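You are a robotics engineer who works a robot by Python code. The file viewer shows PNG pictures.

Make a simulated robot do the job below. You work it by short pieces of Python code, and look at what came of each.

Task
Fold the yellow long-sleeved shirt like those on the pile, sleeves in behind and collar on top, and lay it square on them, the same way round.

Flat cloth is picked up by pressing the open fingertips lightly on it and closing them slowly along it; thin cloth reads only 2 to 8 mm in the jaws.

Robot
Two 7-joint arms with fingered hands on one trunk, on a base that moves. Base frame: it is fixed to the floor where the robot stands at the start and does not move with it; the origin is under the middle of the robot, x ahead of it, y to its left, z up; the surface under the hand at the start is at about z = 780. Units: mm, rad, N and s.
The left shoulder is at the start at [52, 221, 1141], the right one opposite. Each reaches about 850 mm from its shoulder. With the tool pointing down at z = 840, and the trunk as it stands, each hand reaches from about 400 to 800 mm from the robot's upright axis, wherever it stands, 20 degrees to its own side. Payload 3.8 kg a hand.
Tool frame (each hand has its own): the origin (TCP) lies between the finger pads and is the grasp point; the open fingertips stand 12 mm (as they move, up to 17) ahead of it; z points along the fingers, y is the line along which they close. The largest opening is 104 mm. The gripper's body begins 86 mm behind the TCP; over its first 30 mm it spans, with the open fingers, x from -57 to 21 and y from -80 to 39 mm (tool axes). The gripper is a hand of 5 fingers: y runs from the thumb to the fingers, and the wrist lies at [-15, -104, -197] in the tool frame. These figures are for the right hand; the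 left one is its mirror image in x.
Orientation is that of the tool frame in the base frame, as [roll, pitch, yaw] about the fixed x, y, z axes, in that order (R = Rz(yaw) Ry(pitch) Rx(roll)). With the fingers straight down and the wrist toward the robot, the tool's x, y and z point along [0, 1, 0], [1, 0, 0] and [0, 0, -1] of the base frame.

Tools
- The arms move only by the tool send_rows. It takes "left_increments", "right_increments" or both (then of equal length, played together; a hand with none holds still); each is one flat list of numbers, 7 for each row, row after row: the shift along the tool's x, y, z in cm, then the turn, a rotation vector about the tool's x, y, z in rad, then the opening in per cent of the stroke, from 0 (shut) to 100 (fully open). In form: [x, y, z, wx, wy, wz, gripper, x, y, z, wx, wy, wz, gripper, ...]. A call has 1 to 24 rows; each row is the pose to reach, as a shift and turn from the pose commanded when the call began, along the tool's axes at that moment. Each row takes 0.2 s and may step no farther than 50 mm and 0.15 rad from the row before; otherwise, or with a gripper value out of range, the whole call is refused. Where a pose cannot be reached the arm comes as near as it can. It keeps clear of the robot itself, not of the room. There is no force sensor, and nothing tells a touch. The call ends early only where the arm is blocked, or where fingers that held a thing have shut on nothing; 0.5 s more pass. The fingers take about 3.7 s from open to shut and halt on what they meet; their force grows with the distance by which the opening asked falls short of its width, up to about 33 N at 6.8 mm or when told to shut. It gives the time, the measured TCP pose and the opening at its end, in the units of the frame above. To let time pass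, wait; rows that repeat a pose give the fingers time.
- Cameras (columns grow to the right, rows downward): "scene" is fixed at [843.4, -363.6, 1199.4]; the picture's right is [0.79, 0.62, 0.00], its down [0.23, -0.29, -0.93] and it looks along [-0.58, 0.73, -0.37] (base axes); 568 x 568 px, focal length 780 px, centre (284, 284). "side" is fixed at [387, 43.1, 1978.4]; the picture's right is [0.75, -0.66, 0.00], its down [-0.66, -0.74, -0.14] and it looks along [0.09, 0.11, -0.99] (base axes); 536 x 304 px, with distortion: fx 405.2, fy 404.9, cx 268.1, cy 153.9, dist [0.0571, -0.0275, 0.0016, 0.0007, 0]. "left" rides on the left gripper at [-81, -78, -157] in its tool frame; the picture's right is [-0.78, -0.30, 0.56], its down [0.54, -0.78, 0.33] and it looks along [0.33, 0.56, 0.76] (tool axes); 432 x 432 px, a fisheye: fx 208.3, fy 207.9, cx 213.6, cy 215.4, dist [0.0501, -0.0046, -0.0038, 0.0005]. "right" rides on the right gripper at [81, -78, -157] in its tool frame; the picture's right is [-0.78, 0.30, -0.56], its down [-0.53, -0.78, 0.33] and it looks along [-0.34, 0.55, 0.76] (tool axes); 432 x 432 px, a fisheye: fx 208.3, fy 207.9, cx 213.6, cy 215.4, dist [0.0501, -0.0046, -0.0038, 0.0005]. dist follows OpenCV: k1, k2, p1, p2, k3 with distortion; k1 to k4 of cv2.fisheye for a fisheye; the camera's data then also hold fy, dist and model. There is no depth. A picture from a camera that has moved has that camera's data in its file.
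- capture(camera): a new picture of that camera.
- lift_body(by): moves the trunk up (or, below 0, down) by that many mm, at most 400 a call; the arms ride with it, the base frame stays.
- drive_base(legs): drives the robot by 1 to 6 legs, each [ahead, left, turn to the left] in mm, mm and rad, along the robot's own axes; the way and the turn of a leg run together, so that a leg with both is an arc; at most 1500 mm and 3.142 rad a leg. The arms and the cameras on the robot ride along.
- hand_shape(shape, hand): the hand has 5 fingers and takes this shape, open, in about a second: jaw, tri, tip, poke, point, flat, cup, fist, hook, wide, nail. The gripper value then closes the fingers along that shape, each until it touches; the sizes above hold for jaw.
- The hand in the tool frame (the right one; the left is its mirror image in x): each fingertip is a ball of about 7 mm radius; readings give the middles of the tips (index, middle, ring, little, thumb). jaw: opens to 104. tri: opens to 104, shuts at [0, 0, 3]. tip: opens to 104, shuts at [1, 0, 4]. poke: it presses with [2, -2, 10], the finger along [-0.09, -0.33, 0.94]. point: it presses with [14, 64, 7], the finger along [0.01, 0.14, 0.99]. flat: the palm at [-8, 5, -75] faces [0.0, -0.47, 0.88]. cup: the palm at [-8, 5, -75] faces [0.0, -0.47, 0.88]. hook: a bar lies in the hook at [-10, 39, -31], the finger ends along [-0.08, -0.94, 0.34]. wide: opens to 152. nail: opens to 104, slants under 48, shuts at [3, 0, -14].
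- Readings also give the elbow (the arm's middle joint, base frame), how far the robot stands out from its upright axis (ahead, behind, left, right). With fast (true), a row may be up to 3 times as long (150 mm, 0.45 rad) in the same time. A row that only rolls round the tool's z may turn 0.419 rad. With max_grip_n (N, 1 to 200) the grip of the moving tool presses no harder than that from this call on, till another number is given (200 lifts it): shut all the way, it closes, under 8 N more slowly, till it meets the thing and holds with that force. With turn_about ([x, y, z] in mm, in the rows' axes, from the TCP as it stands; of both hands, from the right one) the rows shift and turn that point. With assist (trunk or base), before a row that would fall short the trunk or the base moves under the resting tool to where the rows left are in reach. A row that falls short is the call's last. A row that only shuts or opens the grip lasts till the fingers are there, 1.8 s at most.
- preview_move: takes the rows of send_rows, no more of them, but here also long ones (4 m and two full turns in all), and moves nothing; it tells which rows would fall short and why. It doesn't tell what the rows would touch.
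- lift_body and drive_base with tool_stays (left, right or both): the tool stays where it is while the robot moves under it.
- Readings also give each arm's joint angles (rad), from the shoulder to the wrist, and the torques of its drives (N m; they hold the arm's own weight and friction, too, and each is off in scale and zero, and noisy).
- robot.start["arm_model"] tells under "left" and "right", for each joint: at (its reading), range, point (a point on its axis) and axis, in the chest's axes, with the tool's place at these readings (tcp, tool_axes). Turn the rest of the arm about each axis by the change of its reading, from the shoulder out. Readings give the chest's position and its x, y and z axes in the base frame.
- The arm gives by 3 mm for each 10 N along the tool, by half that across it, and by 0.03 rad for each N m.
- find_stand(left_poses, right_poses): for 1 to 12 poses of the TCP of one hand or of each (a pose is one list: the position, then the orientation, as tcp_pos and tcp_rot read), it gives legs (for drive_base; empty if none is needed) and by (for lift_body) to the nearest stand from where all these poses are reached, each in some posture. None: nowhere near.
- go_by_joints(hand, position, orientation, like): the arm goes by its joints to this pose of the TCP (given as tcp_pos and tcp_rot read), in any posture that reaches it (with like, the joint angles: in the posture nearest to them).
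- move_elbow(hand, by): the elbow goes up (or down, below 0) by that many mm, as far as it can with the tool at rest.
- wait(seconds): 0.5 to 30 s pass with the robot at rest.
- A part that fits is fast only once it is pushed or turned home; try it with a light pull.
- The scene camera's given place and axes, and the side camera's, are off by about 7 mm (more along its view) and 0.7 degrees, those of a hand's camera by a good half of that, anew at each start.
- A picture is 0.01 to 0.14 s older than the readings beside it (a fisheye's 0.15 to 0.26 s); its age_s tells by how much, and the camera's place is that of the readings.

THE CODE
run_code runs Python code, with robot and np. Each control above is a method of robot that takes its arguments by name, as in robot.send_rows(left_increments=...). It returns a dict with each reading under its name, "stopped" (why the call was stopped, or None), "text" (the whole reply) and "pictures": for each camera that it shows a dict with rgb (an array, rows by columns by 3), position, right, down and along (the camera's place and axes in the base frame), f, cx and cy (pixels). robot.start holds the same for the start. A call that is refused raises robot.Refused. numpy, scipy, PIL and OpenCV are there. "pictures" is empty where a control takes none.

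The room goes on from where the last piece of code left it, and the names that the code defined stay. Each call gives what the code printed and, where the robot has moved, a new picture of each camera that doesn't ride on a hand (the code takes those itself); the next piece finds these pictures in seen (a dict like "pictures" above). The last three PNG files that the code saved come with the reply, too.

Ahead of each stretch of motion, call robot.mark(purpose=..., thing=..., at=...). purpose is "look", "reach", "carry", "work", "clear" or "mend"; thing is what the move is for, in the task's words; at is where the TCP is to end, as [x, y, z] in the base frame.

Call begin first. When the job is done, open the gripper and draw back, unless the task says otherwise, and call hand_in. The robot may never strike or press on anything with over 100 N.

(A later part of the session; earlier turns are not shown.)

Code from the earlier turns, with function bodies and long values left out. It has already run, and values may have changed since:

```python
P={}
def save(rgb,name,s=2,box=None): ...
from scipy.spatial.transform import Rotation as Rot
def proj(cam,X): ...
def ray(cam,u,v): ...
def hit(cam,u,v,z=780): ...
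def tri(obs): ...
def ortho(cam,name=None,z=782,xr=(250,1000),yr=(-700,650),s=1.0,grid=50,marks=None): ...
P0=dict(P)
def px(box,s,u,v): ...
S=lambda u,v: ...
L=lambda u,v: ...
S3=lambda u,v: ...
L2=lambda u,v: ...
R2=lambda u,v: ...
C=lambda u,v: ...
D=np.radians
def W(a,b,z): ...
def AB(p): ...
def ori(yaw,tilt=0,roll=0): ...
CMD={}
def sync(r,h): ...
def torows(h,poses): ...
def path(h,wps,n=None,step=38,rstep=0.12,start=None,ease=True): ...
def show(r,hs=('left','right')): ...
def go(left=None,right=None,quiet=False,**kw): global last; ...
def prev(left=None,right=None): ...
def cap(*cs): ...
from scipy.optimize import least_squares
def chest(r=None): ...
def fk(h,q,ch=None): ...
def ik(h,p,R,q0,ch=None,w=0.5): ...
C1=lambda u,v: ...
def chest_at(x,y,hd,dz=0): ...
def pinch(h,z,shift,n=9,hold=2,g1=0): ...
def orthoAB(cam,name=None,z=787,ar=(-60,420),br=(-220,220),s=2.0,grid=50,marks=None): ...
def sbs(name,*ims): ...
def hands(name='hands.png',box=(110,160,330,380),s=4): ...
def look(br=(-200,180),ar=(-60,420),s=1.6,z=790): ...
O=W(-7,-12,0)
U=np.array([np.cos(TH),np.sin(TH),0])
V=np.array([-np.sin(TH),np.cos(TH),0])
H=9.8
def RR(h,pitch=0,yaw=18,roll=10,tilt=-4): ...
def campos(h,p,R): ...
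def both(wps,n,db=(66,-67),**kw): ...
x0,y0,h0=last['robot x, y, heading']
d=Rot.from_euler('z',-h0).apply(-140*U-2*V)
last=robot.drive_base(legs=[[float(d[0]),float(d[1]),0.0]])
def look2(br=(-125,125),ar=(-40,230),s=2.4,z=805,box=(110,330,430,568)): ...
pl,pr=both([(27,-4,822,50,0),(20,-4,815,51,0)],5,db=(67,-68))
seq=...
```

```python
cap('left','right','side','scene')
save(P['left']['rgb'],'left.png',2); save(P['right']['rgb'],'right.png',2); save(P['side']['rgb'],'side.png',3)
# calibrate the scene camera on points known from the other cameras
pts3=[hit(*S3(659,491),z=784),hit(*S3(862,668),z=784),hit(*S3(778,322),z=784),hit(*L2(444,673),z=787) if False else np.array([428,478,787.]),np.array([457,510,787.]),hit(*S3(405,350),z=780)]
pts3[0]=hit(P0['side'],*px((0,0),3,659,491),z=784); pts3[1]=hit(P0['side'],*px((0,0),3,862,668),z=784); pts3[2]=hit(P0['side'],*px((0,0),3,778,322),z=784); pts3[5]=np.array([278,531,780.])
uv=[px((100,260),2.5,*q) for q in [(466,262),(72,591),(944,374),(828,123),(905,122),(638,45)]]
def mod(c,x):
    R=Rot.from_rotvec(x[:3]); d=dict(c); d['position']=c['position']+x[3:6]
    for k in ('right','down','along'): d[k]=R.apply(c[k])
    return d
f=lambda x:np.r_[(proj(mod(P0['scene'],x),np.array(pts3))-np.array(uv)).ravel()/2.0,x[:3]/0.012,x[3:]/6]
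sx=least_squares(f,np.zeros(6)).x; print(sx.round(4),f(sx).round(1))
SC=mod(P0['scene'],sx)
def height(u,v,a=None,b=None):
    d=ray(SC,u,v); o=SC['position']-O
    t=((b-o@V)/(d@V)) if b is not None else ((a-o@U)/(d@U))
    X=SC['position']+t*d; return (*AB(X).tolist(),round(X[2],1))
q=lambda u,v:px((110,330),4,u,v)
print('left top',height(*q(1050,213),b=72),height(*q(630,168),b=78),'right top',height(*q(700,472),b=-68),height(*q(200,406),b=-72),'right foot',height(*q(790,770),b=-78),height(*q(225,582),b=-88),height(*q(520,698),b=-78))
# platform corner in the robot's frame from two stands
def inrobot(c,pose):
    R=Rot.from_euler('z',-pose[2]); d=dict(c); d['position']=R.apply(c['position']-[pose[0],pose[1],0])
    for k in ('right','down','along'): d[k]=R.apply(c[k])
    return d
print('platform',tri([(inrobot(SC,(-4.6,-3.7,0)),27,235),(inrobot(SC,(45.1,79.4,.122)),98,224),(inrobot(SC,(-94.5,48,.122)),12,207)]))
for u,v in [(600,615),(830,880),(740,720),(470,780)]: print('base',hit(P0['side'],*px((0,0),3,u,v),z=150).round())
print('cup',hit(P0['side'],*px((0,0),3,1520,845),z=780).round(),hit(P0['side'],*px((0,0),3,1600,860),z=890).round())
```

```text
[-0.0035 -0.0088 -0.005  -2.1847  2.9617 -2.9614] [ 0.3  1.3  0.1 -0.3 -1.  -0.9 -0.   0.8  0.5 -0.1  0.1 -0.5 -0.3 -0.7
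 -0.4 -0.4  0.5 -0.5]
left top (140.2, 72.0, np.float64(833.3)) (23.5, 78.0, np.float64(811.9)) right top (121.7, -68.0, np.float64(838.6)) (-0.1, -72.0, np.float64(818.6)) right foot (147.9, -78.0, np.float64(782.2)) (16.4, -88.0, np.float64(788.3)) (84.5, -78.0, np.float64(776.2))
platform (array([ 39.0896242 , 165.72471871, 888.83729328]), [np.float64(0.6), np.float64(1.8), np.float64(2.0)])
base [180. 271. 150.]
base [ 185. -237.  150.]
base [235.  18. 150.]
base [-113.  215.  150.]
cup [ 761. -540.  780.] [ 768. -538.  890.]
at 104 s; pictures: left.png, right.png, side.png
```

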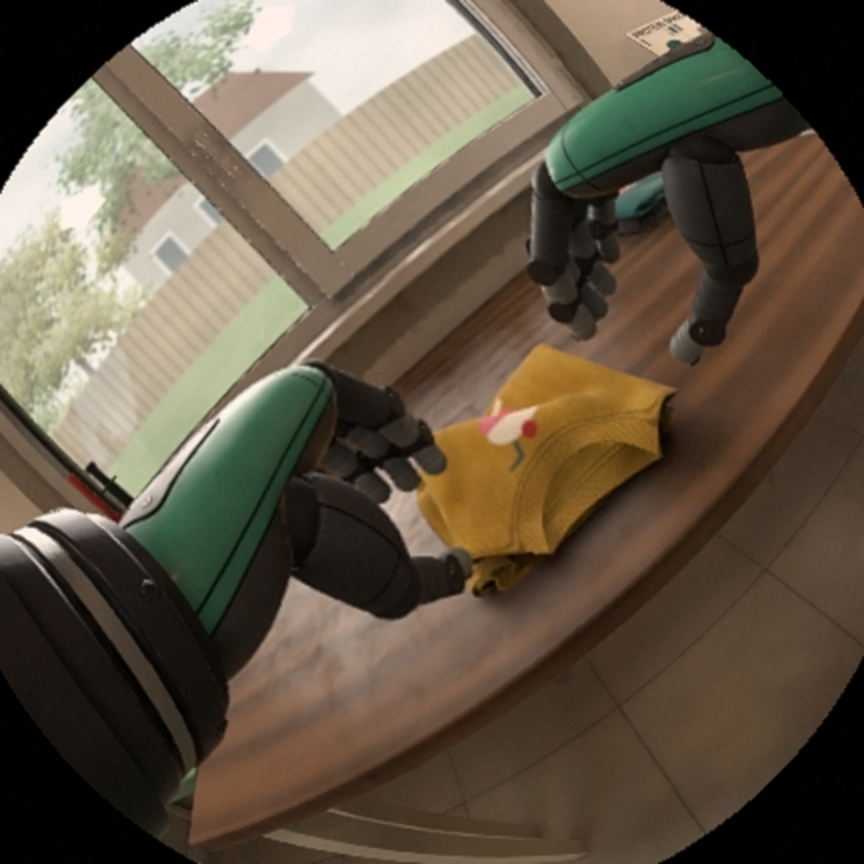

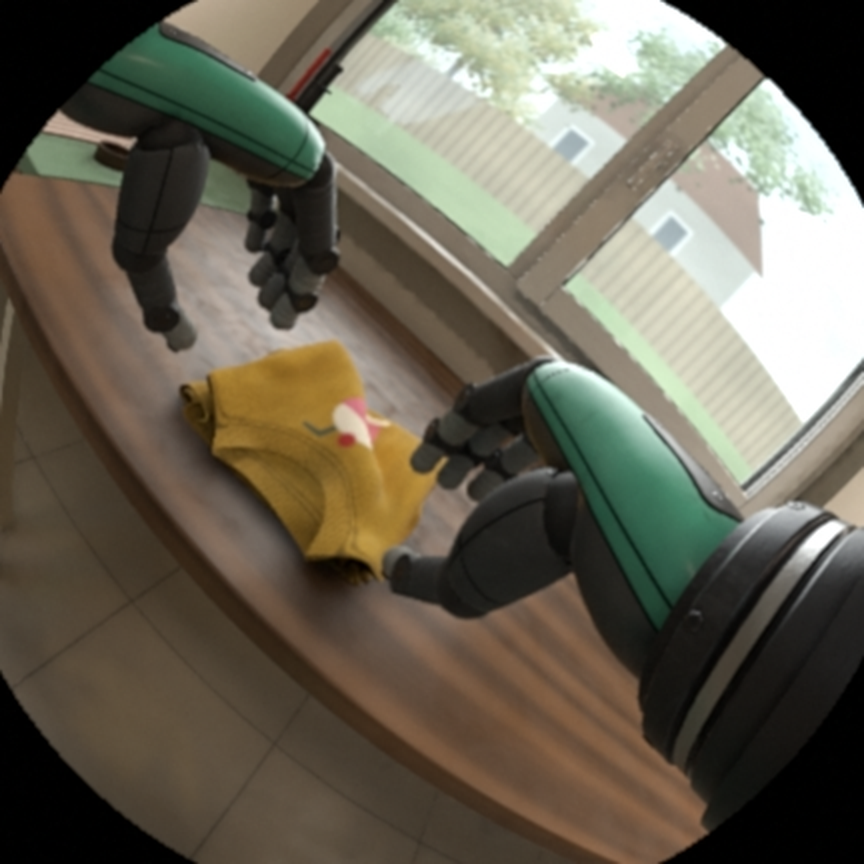

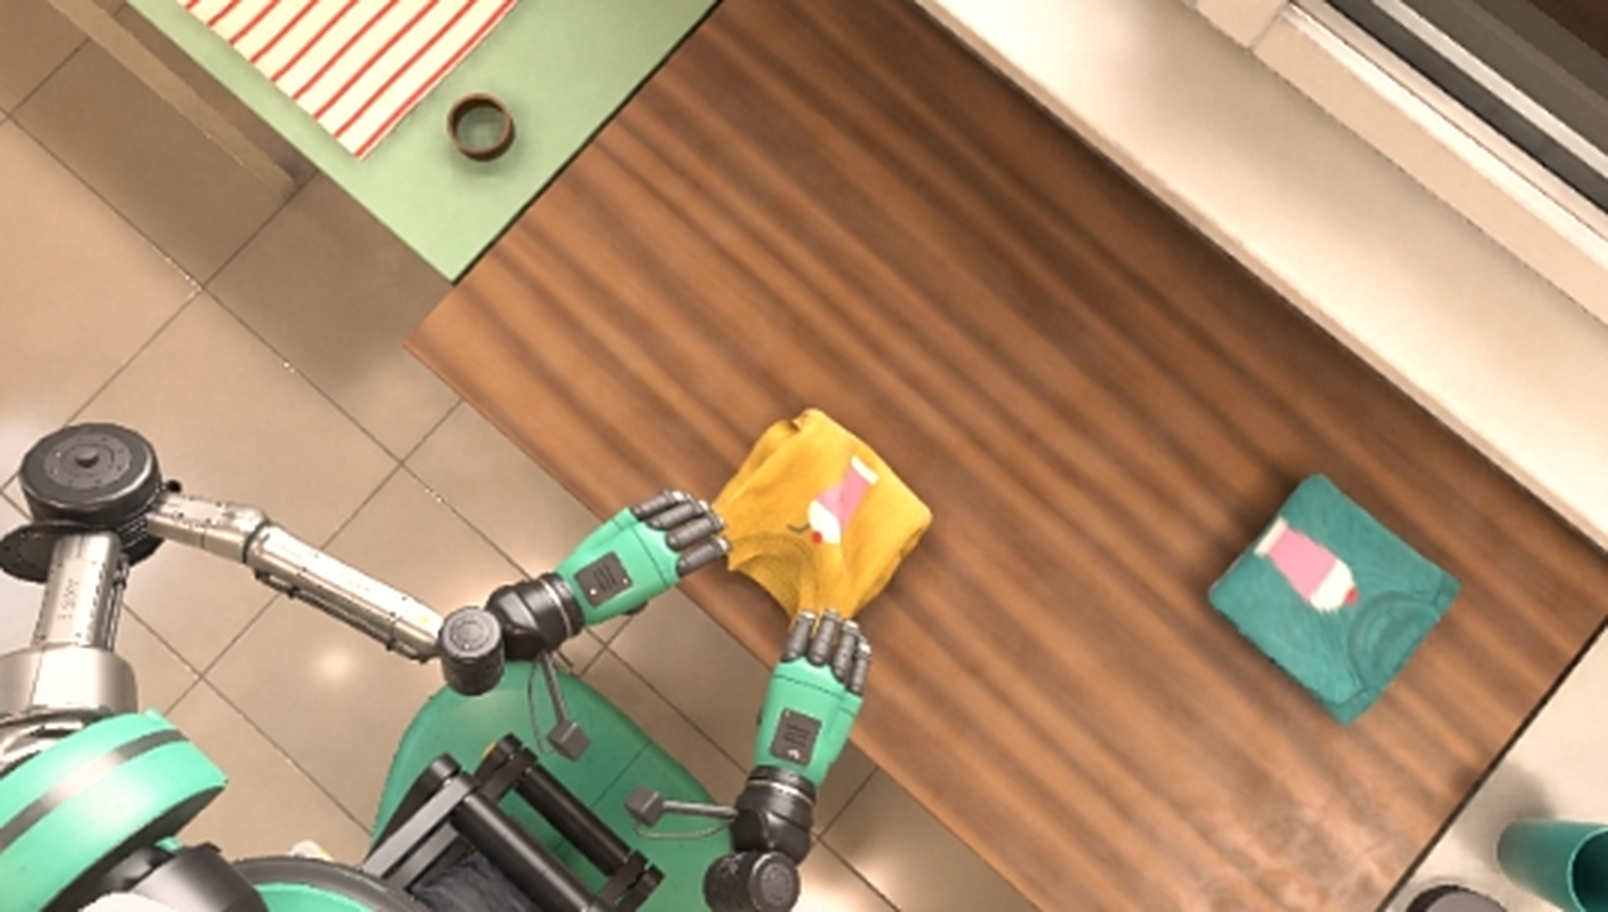

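```python
YG=H-90
RgR=ori(YG,-22); RgL=ori(YG,25)
pR=W(80,-72,805); pL=W(76,76,805)
C0=W(81,2,0); C1=np.array([787.,-256.,0]); DY=96.3-H
def carry(p,R,f,dz,c=None):
    Q=Rot.from_euler('z',D(DY*f)); c=C1 if c is None else c
    return c+Q.apply(p-C0)+[0,0,dz],Q*R
qr=np.array(last['right_joint angles']); ql=np.array(last['left_joint angles'])
for nm,h,q,p,R in (('R','right',qr,pR,RgR),('L','left',ql,pL,RgL)):
    for pp,RRr,g in path(h,[(p+[0,0,90],R,50),(p,R,50)],n=8):
        q,e=ik(h,pp,RRr,q)
    print(nm,q.round(2),round(e,1),fk(h,q)[2][3].round())
    if h=='right': qr=q
    else: ql=q
for st in [(150,-170,20),(170,-200,12),(180,-230,7),(170,-170,15),(140,-130,25)]:
    ch=chest_at(st[0],st[1],D(st[2])); print(st)
    for h,p,R,q0 in (('right',W(80,-57,797),RgR,np.array([1.2,.3,-1,1,.7,-1.4,.5])),('left',W(76,61,797),RgL,np.array([1.,.5,-1,1.4,.3,-.8,1.]))):
        for dz in (35,110):
            q,e=ik(h,*carry(p,R,1,dz),q0,ch); print('  ',h,dz,q.round(2),round(e,1),fk(h,q,ch)[2][3].round())
r=prev(left=[(W(60,110,890),ori(-55,25),52),(pL+[0,0,60],RgL,52),(pL,RgL,52)],right=[(W(40,-85,900),ori(-20,0),52),(pR+[0,0,70],RgR,52),(pR,RgR,52)])
```

```text
R [ 1.23  0.29 -1.15  1.25  0.85 -1.84  2.33] 0.0 [ 250. -188. 1015.]
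L [ 1.13  0.65 -1.2   1.18  2.26 -1.02 -1.49] 0.0 [ 122.  456. 1011.]
(150, -170, 20)
   right 35 [ 1.16  0.65 -0.8   1.1   0.87 -1.47  0.48] 0.0 [ 539. -429. 1028.]
   right 110 [ 1.27  0.66 -0.77  1.14  0.9  -1.62  0.48] 0.0 [ 548. -430. 1054.]
   left 35 [ 1.17 -0.38 -1.57  1.06 -0.06 -1.23  1.46] 0.3 [ 381.    8. 1004.]
   left 110 [ 1.16 -0.38 -1.36  1.19 -0.09 -1.34  1.26] 0.0 [ 384.   10. 1008.]
(170, -200, 12)
   right 35 [ 1.25  0.39 -0.88  0.97  0.81 -1.46  0.49] 0.0 [ 541. -434. 1031.]
   right 110 [ 1.35  0.4  -0.85  1.02  0.84 -1.61  0.5 ] 0.0 [ 551. -436. 1059.]
   left 35 [ 0.96 -0.1  -1.34  1.41 -0.26 -1.37  1.32] 0.0 [400.  21. 948.]
   left 110 [ 1.08 -0.1  -1.28  1.53 -0.15 -1.5   1.23] 0.0 [421.  23. 975.]
(180, -230, 7)
   right 35 [ 1.32  0.17 -0.93  0.81  0.78 -1.43  0.49] 0.0 [ 540. -432. 1043.]
   right 110 [ 1.42  0.19 -0.9   0.87  0.81 -1.57  0.5 ] 0.0 [ 548. -437. 1071.]
   left 35 [ 0.91  0.1  -1.28  1.63 -0.28 -1.43  1.3 ] 0.0 [415.  26. 933.]
   left 110 [ 1.03  0.09 -1.23  1.73 -0.16 -1.57  1.22] 0.0 [440.  28. 961.]
(170, -170, 15)
   right 35 [ 1.18  0.55 -0.84  1.11  0.85 -1.48  0.49] 0.0 [ 542. -434. 1024.]
   right 110 [ 1.29  0.56 -0.81  1.15  0.88 -1.63  0.5 ] 0.0 [ 552. -435. 1051.]
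   left 35 [ 0.98 -0.25 -1.38  1.25 -0.27 -1.33  1.34] 0.0 [394.  18. 959.]
   left 110 [ 1.1  -0.26 -1.32  1.37 -0.15 -1.46  1.25] 0.0 [413.  22. 986.]
(140, -130, 25)
   right 35 [ 1.02  0.82 -0.62  1.17  0.89 -1.48  0.41] 0.0 [ 530. -410. 1022.]
   right 110 [ 1.15  0.85 -0.65  1.22  0.94 -1.62  0.42] 0.0 [ 540. -413. 1050.]
   left 35 [ 1.12 -0.38 -1.57  1.11 -0.11 -1.05  1.45] 46.7 [348.  65. 993.]
   left 110 [ 1.33 -0.38 -1.57  1.21  0.11 -1.16  1.45] 43.5 [ 372.   76. 1042.]
every row is in reach
left fingertips at the last pose, as now bent (base frame): [[445.0, 166.0, 813.0], [462.0, 169.0, 813.0], [478.0, 173.0, 816.0], [492.0, 179.0, 829.0], [444.0, 214.0, 792.0]]
right fingertips at the last pose, as now bent (base frame): [[485.0, 26.0, 793.0], [469.0, 23.0, 792.0], [452.0, 17.0, 795.0], [440.0, 9.0, 806.0], [471.0, 72.0, 813.0]]
at 104 s; pictures: scene, side
```

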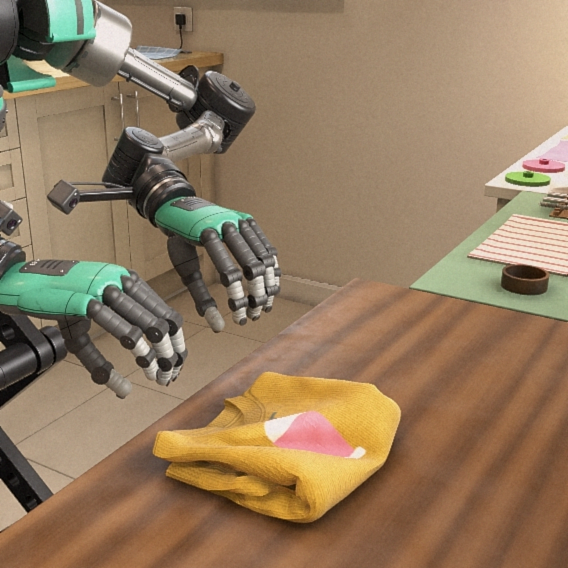

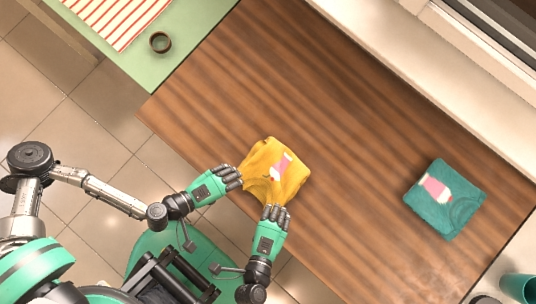

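```python
def balls(h,p,R):
    m=1 if h=='right' else -1
    B=[((81,-78,-157),26),((45,-85,-165),12),((-15,-104,-197),55),((-12,-60,-150),42),((-15,-15,-105),45),((-15,30,-60),35),((-10,25,-10),28),((5,-50,-60),22),((0,-30,-5),14)]
    return np.array([p+R.apply([m*c[0],c[1],c[2]]) for c,r in B]),np.array([r for c,r in B])
def gap(a,b):
    A,ra=balls('left',*a[:2]); B,rb=balls('right',*b[:2])
    return int((np.linalg.norm(A[:,None]-B[None],axis=2)-ra[:,None]-rb[None]).min())
GO=56
pl=path('left',[(W(25,112,892),ori(-42,26),46),(W(70,105,880),ori(-76,25),GO),(W(76,90,862),RgL,GO)],n=16); pl=pl+[pl[-1]]*7
pr=path('right',[(W(12,-112,895),ori(12,18),42),(W(55,-108,900),ori(-38,-4),50),(W(80,-84,868),RgR,GO)],n=23)
print([gap(a,b) for a,b in zip(pl,pr)])
print(max((a[1].inv()*b[1]).magnitude() for a,b in zip([CMD['right']]+pr,pr)),max((a[1].inv()*b[1]).magnitude() for a,b in zip([CMD['left']]+pl,pl)))
print(min(balls('right',*b[:2])[0][6,2]-28 for b in pr),min(balls('left',*b[:2])[0][8,2]-14 for b in pl))
```

```text
[42, 68, 93, 112, 126, 136, 126, 117, 109, 102, 98, 96, 95, 97, 105, 109, 106, 102, 99, 96, 92, 89, 87]
0.09837900825187819 0.08396759754751781
839.9066737102701 839.8529910829623
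at 104 s; pictures: none, as the robot has not moved
```

```python
robot.mark(purpose='reach',thing='folded yellow shirt',at=[float(x) for x in W(80,-72,806)])
go(left=pl,right=pr)
hands('a.png',box=(40,80,400,432),s=2)
cap('scene','side'); save(P['scene']['rgb'],'b.png',4,(110,300,430,568))
sbs('c.png',*[orthoAB(P[c],s=2.4,br=(-125,125),ar=(-40,200),z=788,grid=25) for c in ('side','left','right')])
```

```text
t 108.6 stopped None
left pos [444.6 205.7 862.8] ab [75.5 90. ] err [-0.5 -0.1  0.8] rerr [-0.003 -0.002 -0.002] w 57.4
   tips [[-5.7, 36.1, 3.2], [10.8, 36.7, 4.1], [28.1, 36.4, -0.3], [42.8, 38.9, -11.6], [0.0, -37.6, 2.7]] tipz [875.3 874.7 878.5 889.7 844.4]
   q [1.307, 0.764, -1.358, 1.297, 2.4, -1.0, -1.433] tau [17.4, 1.45, 8.45, 1.82, 1.04, 0.04, 0.03] elbow [119.9, 482.0, 1054.9]
right pos [478.4  35.3 868.3] ab [ 79.8 -83.7] err [-0.3  0.2  0.3] rerr [ 0.002 -0.002 -0.   ] w 56.5
   tips [[6.2, 34.8, 3.8], [-11.2, 36.2, 3.8], [-27.7, 36.1, 0.2], [-43.4, 38.7, -12.0], [0.1, -37.1, 3.5]] tipz [851.7 851.2 854.6 865.  879. ]
   q [1.34, 0.349, -1.157, 1.332, 0.967, -1.929, 2.346] tau [14.12, -1.1, 6.39, 3.13, -0.07, -0.07, 0.0] elbow [260.1, -203.0, 1048.0]
at 109 s; pictures: scene, side, a.png, b.png, c.png
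```

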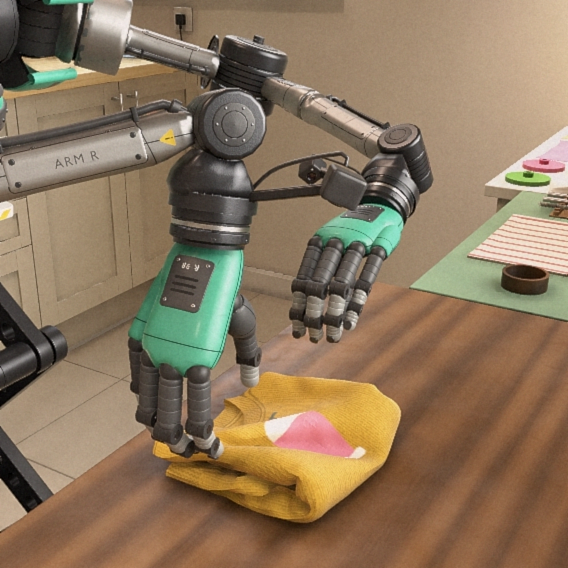

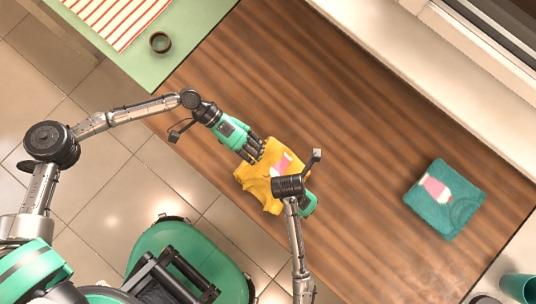

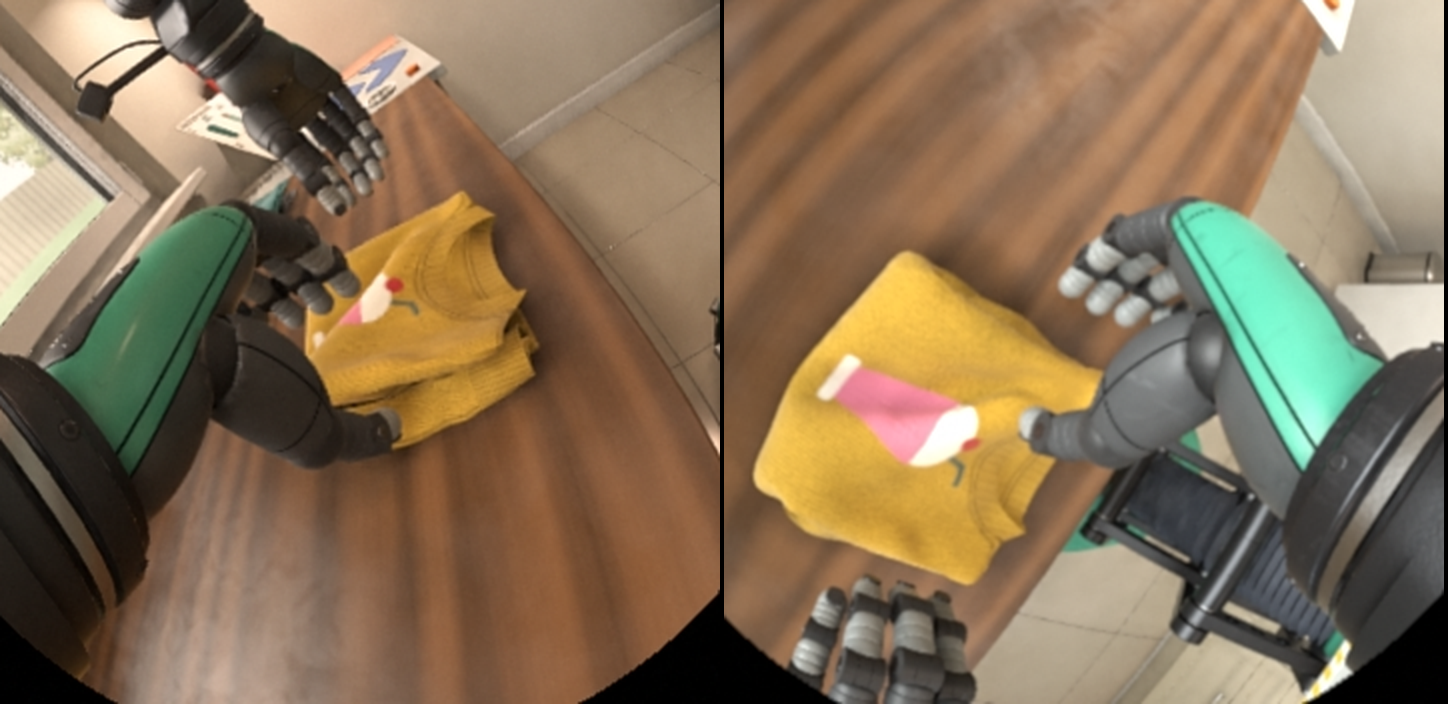

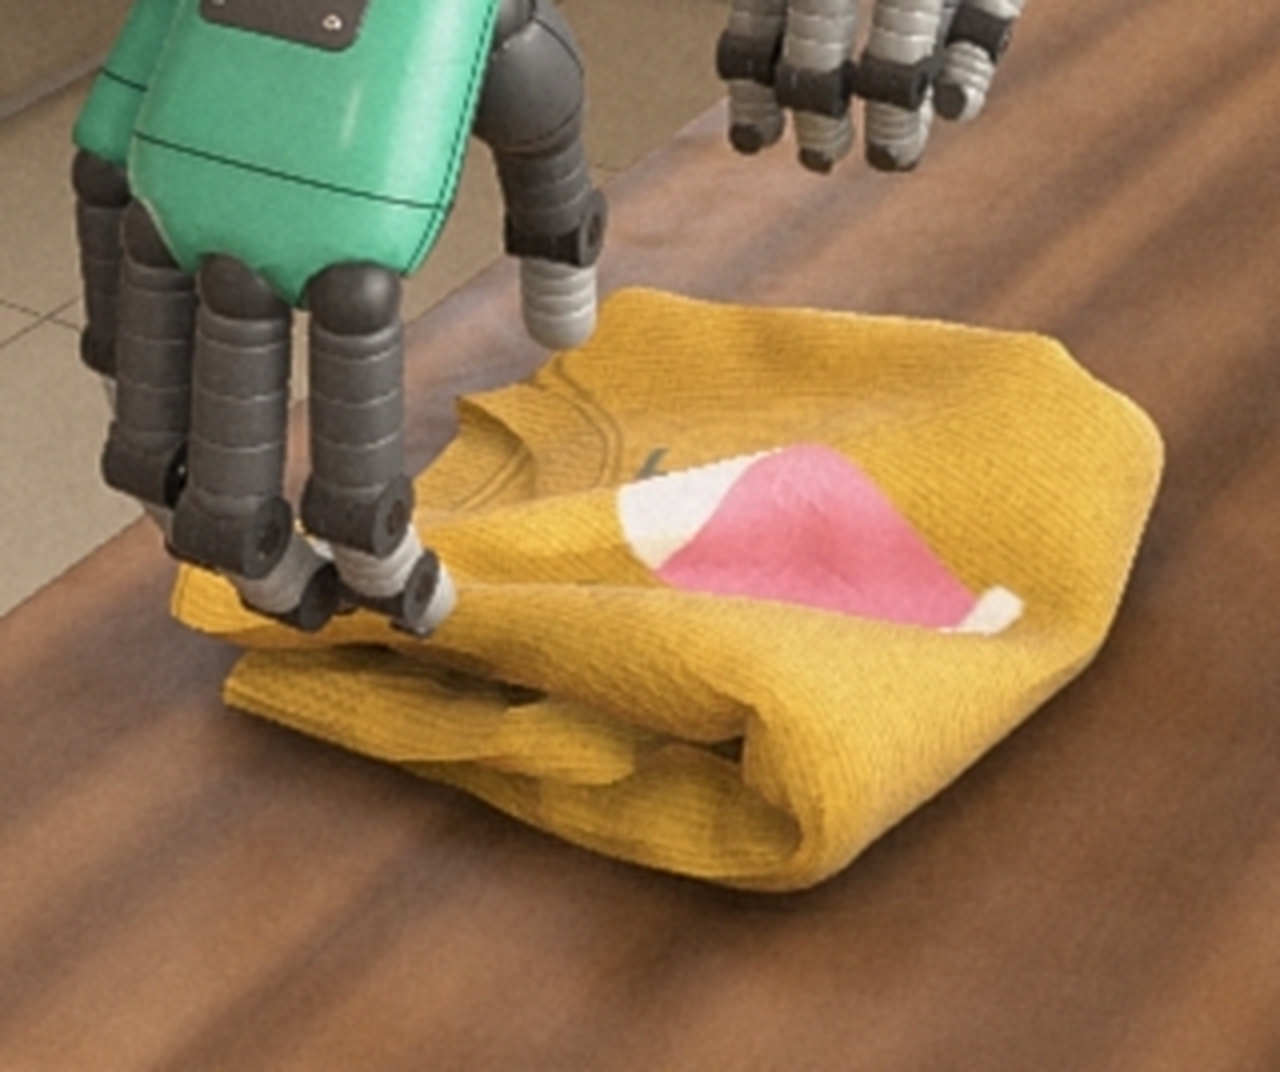

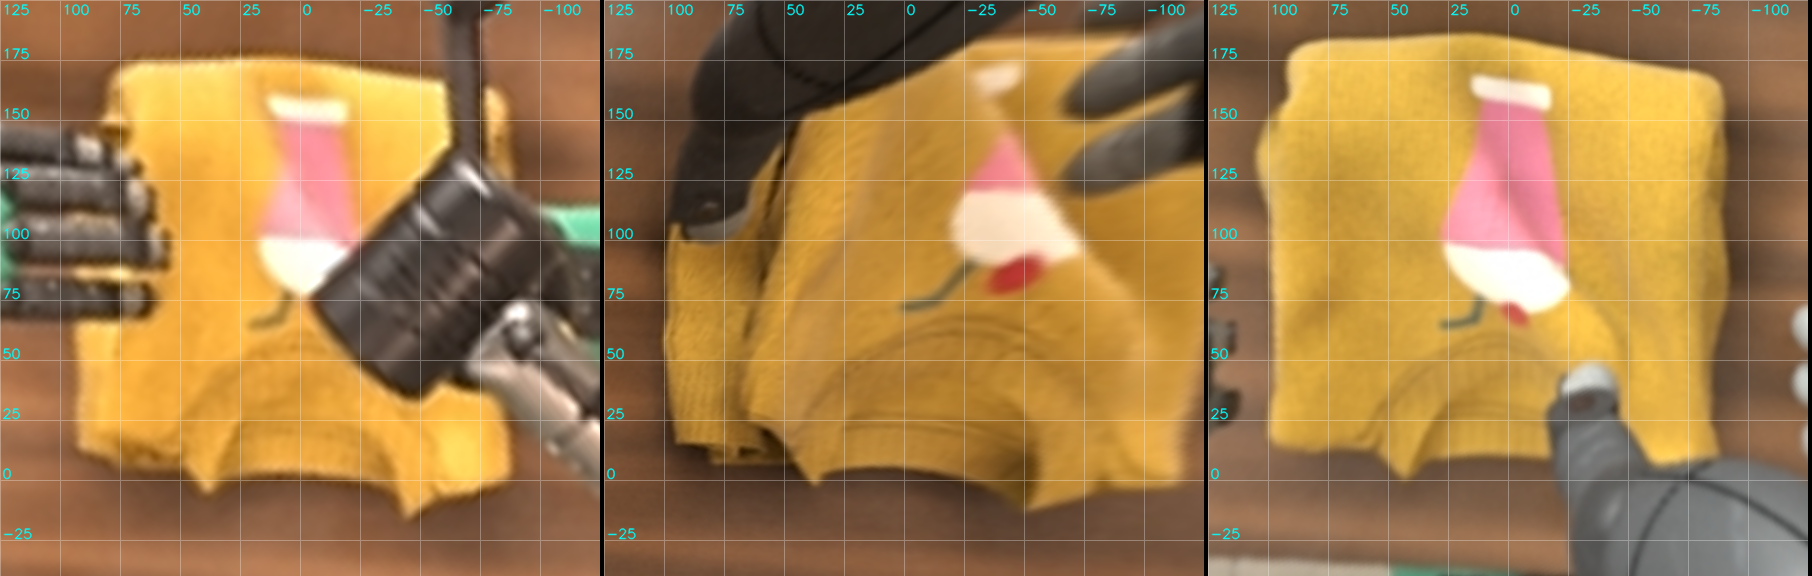

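```python
def bytip(h,a,b,z,g,R,gcap=9):
    """TCP pose that puts the low (outer) tip at a,b,z"""
    hh=7.0+0.52*max(g,gcap); s=1 if h=='right' else -1
    return (W(a,b,z)-R.apply([0,s*hh,3.5]),R,g)
pl=path('left',[bytip('left',74,112,812,48,RgL),bytip('left',74,108,788,48,RgL)],n=8)
pr=path('right',[bytip('right',84,-107,815,46,RgR),bytip('right',84,-103,791,46,RgR)],n=8)
go(left=pl,right=pr)
hands('a.png',box=(60,100,380,420),s=2)
cap('scene','side'); save(P['scene']['rgb'],'b.png',4,(110,300,430,568))
```

```text
t 110.7 stopped None
left pos [443.8 195.4 805.4] ab [72.9 79.9] err [-1.  -0.8  0.7] rerr [-0.005 -0.003 -0.001] w 49.5
   tips [[-5.6, 32.1, 3.2], [11.0, 31.8, 4.6], [27.7, 31.6, -0.1], [41.7, 34.8, -12.3], [-0.5, -33.2, 2.9]] tipz [816.2 814.8 818.9 831.3 788.6]
   q [1.201, 0.686, -1.337, 1.192, 2.382, -0.981, -1.538] tau [18.15, 2.41, 7.81, 3.16, 1.02, 0.05, 0.07] elbow [124.1, 464.1, 1027.0]
right pos [480.3  44.1 806.7] ab [ 83.1 -75.4] err [-0.9  0.1  0.9] rerr [-0.    -0.003 -0.002] w 48.0
   tips [[6.1, 29.9, 3.7], [-11.9, 30.9, 4.1], [-27.2, 31.6, -0.1], [-42.8, 34.5, -12.0], [-0.3, -32.2, 2.9]] tipz [792.1 791.4 795.  805.  816.1]
   q [1.279, 0.309, -1.227, 1.239, 0.927, -1.798, 2.342] tau [14.25, -0.8, 5.82, 3.03, -0.27, 0.02, -0.02] elbow [254.1, -191.8, 1029.1]
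at 111 s; pictures: scene, side, a.png, b.png
```

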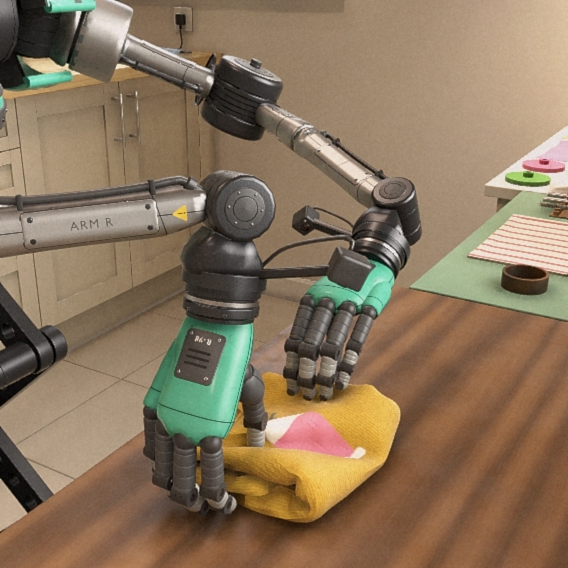

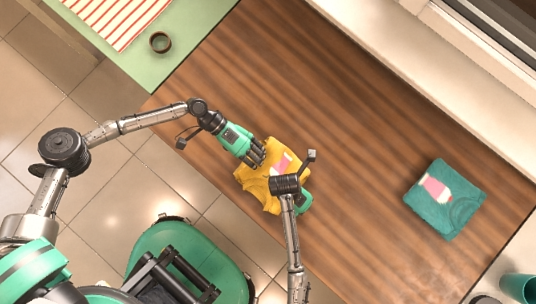

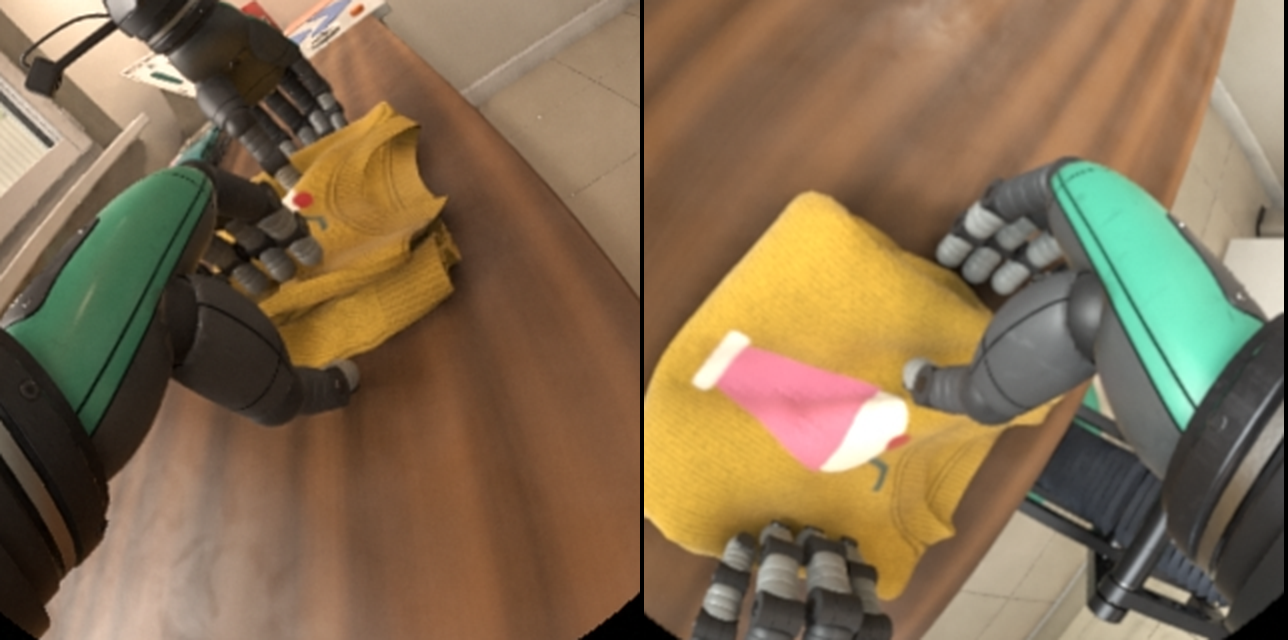

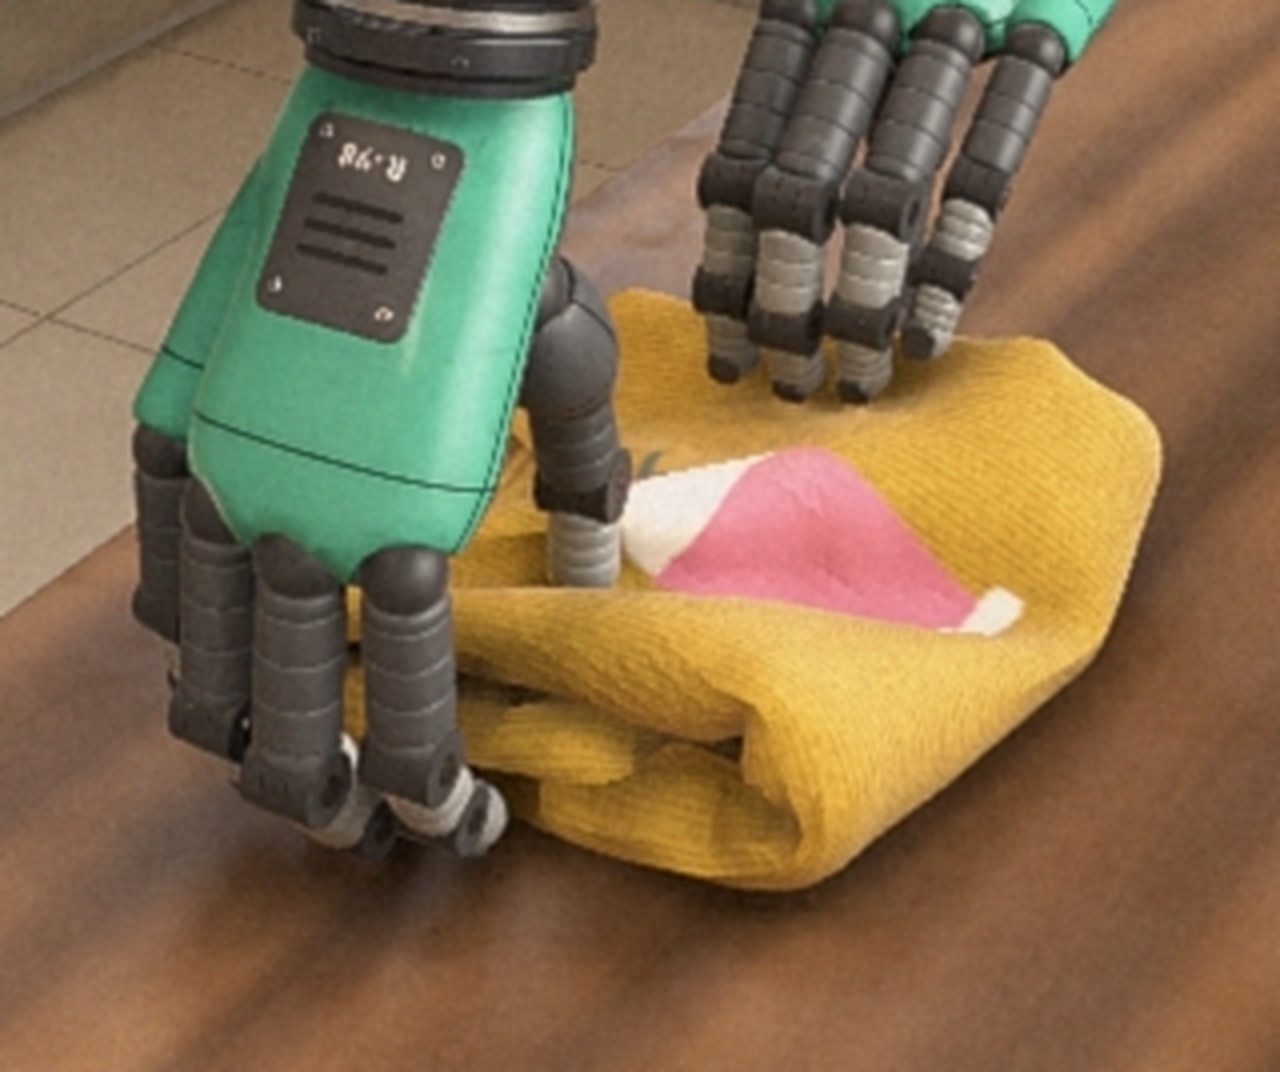

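```python
n=13
pl=[bytip('left',74,107,785.5,48,RgL)]+[bytip('left',74,107-44*min(1,i/(n-2)),785.5,48*(1-i/n),RgL) for i in range(1,n+1)]
pr=[bytip('right',84,-102,789,46,RgR)]+[bytip('right',84,-102+36*min(1,i/(n-2)),789,46*(1-i/n),RgR) for i in range(1,n+1)]
go(left=pl[:7],right=pr[:7],max_grip_n=20)
hands('a.png',box=(60,100,380,420),s=2)
cap('scene','side'); save(P['scene']['rgb'],'b.png',4,(110,300,430,568))
```

```text
t 112.6 stopped None
left pos [446.9 181.6 797.7] ab [73.6 65.8] err [-0.4 -0.2  0.4] rerr [-0.005 -0.003 -0.001] w 22.0
   tips [[-4.6, 13.5, 2.1], [11.4, 16.4, 1.9], [28.2, 16.4, 0.6], [43.1, 19.0, -12.0], [-2.0, -1.6, -2.1]] tipz [801.6 803.  804.1 816.5 798.9]
   q [1.192, 0.648, -1.337, 1.171, 2.368, -0.962, -1.536] tau [17.57, 2.31, 7.48, 3.07, 0.89, 0.02, 0.05] elbow [129.0, 455.0, 1022.0]
right pos [479.2  53.7 800.9] ab [ 83.7 -65.7] err [-0.2 -0.5  1.2] rerr [-0.    -0.001 -0.002] w 19.6
   tips [[6.5, 15.3, 3.2], [-10.2, 15.9, 3.1], [-27.6, 13.0, -0.9], [-42.4, 13.6, -12.0], [0.3, -11.9, 1.0]] tipz [792.2 792.1 796.9 806.9 804.4]
   q [1.274, 0.279, -1.232, 1.208, 0.916, -1.787, 2.347] tau [13.78, -1.18, 5.65, 3.74, -0.06, 0.18, -0.02] elbow [254.1, -183.0, 1027.0]
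at 114 s; pictures: scene, side, a.png, b.png
```

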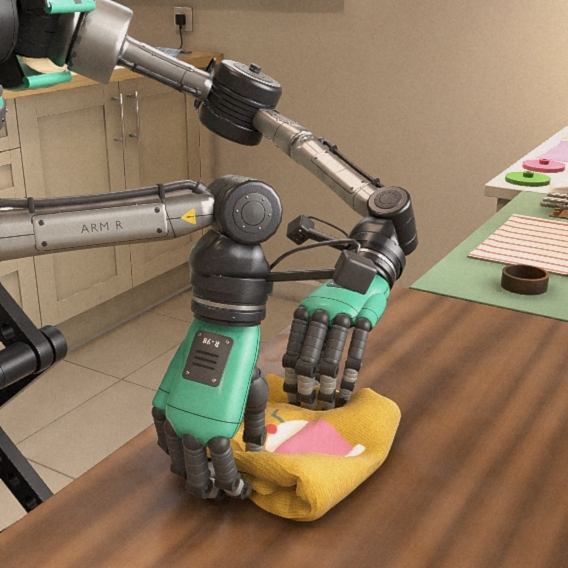

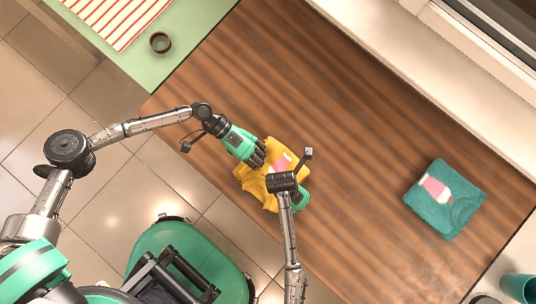

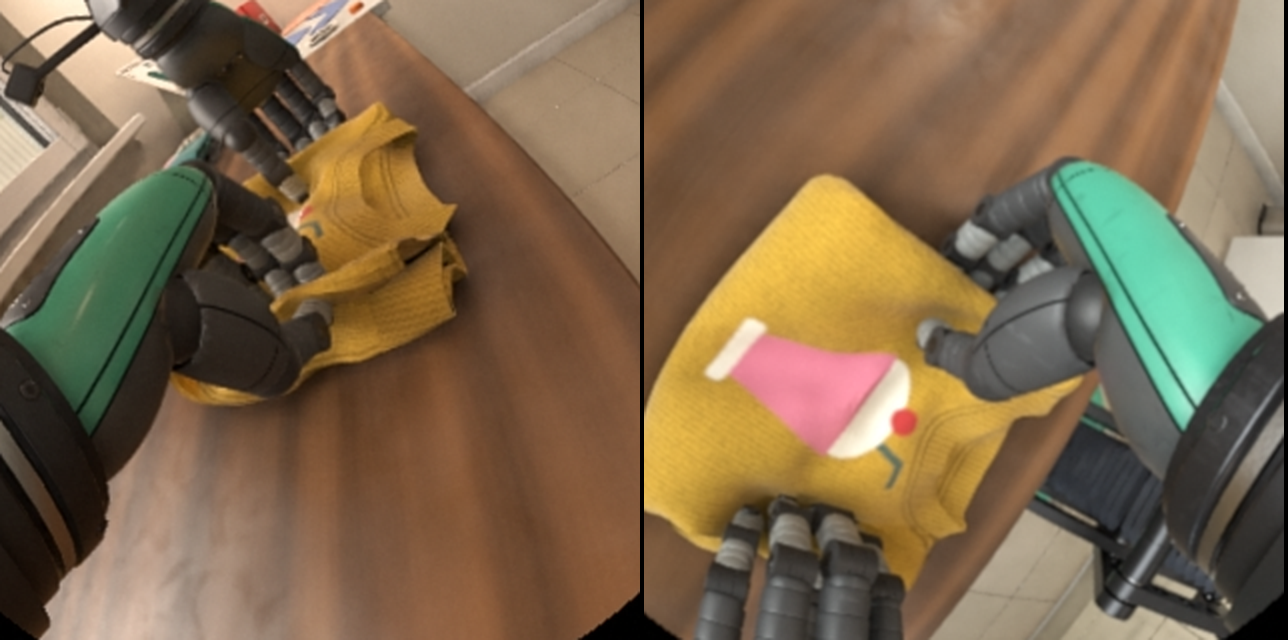

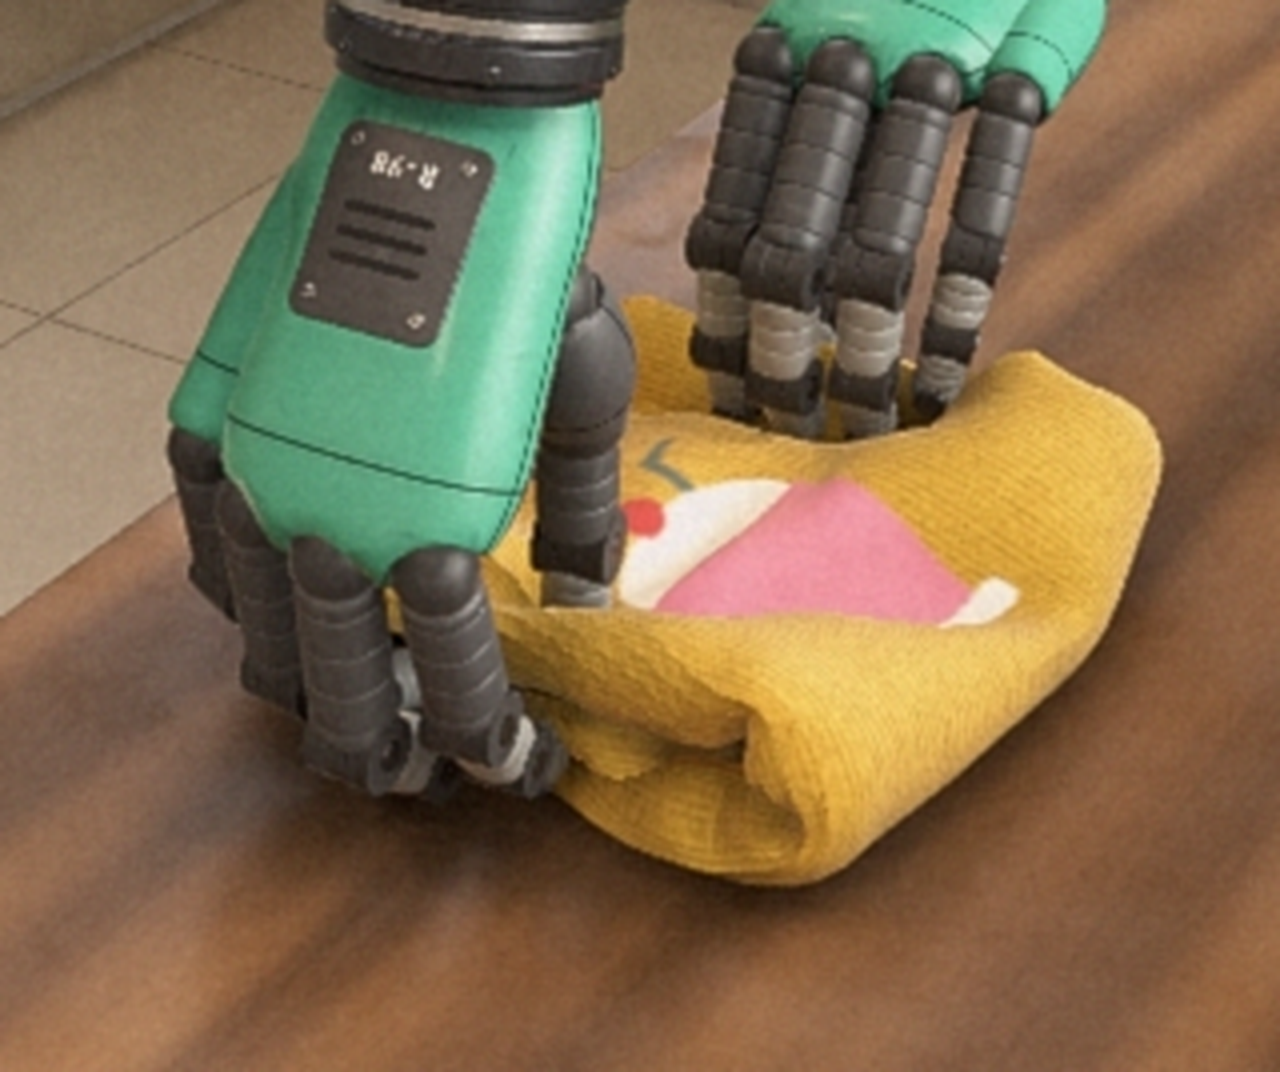

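```python
save(P['left']['rgb'],'a.png',6,(130,160,310,330)); save(P['right']['rgb'],'b.png',6,(120,160,310,330))
print(last['text'])
```

```text
clock: 112.6
left_tcp_pos: [446.9, 181.6, 797.7]
left_tcp_rot: [2.7, 0.003, 0.171]
left_width: 22.0
left_shape: jaw
left_fingertips: [[-4.6, 13.5, 2.1], [11.4, 16.4, 1.9], [28.2, 16.4, 0.6], [43.1, 19.0, -12.0], [-2.0, -1.6, -2.1]]
left_joint angles: [1.192, 0.648, -1.337, 1.171, 2.368, -0.962, -1.536]
left_joint torques: [17.57, 2.31, 7.48, 3.07, 0.89, 0.02, 0.05]
left_elbow: [129.0, 455.0, 1022.0]
right_tcp_pos: [479.2, 53.7, 800.9]
right_tcp_rot: [-2.758, 0.0, 0.173]
right_width: 19.6
right_shape: jaw
right_fingertips: [[6.5, 15.3, 3.2], [-10.2, 15.9, 3.1], [-27.6, 13.0, -0.9], [-42.4, 13.6, -12.0], [0.3, -11.9, 1.0]]
right_joint angles: [1.274, 0.279, -1.232, 1.208, 0.916, -1.787, 2.347]
right_joint torques: [13.78, -1.18, 5.65, 3.74, -0.06, 0.18, -0.02]
right_elbow: [254.1, -183.0, 1027.0]
left joints allow a turn about the tool's z of: [1.047, -0.698]
right joints allow a turn about the tool's z of: [0.873, -1.92]
trunk travel left (down, up): [-220.0, 237.0]
robot x, y, heading: [-94.4, 48.1, 0.122]
stands out: [620.0, 390.0, 440.0, 360.0]
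chest position: [-81.7, 51.7, 1147.1]
chest axes: [[0.9815, 0.1228, -0.1469], [-0.1241, 0.9923, 0.0001], [0.1458, 0.0182, 0.9891]]
at 114 s; pictures: a.png, b.png
```

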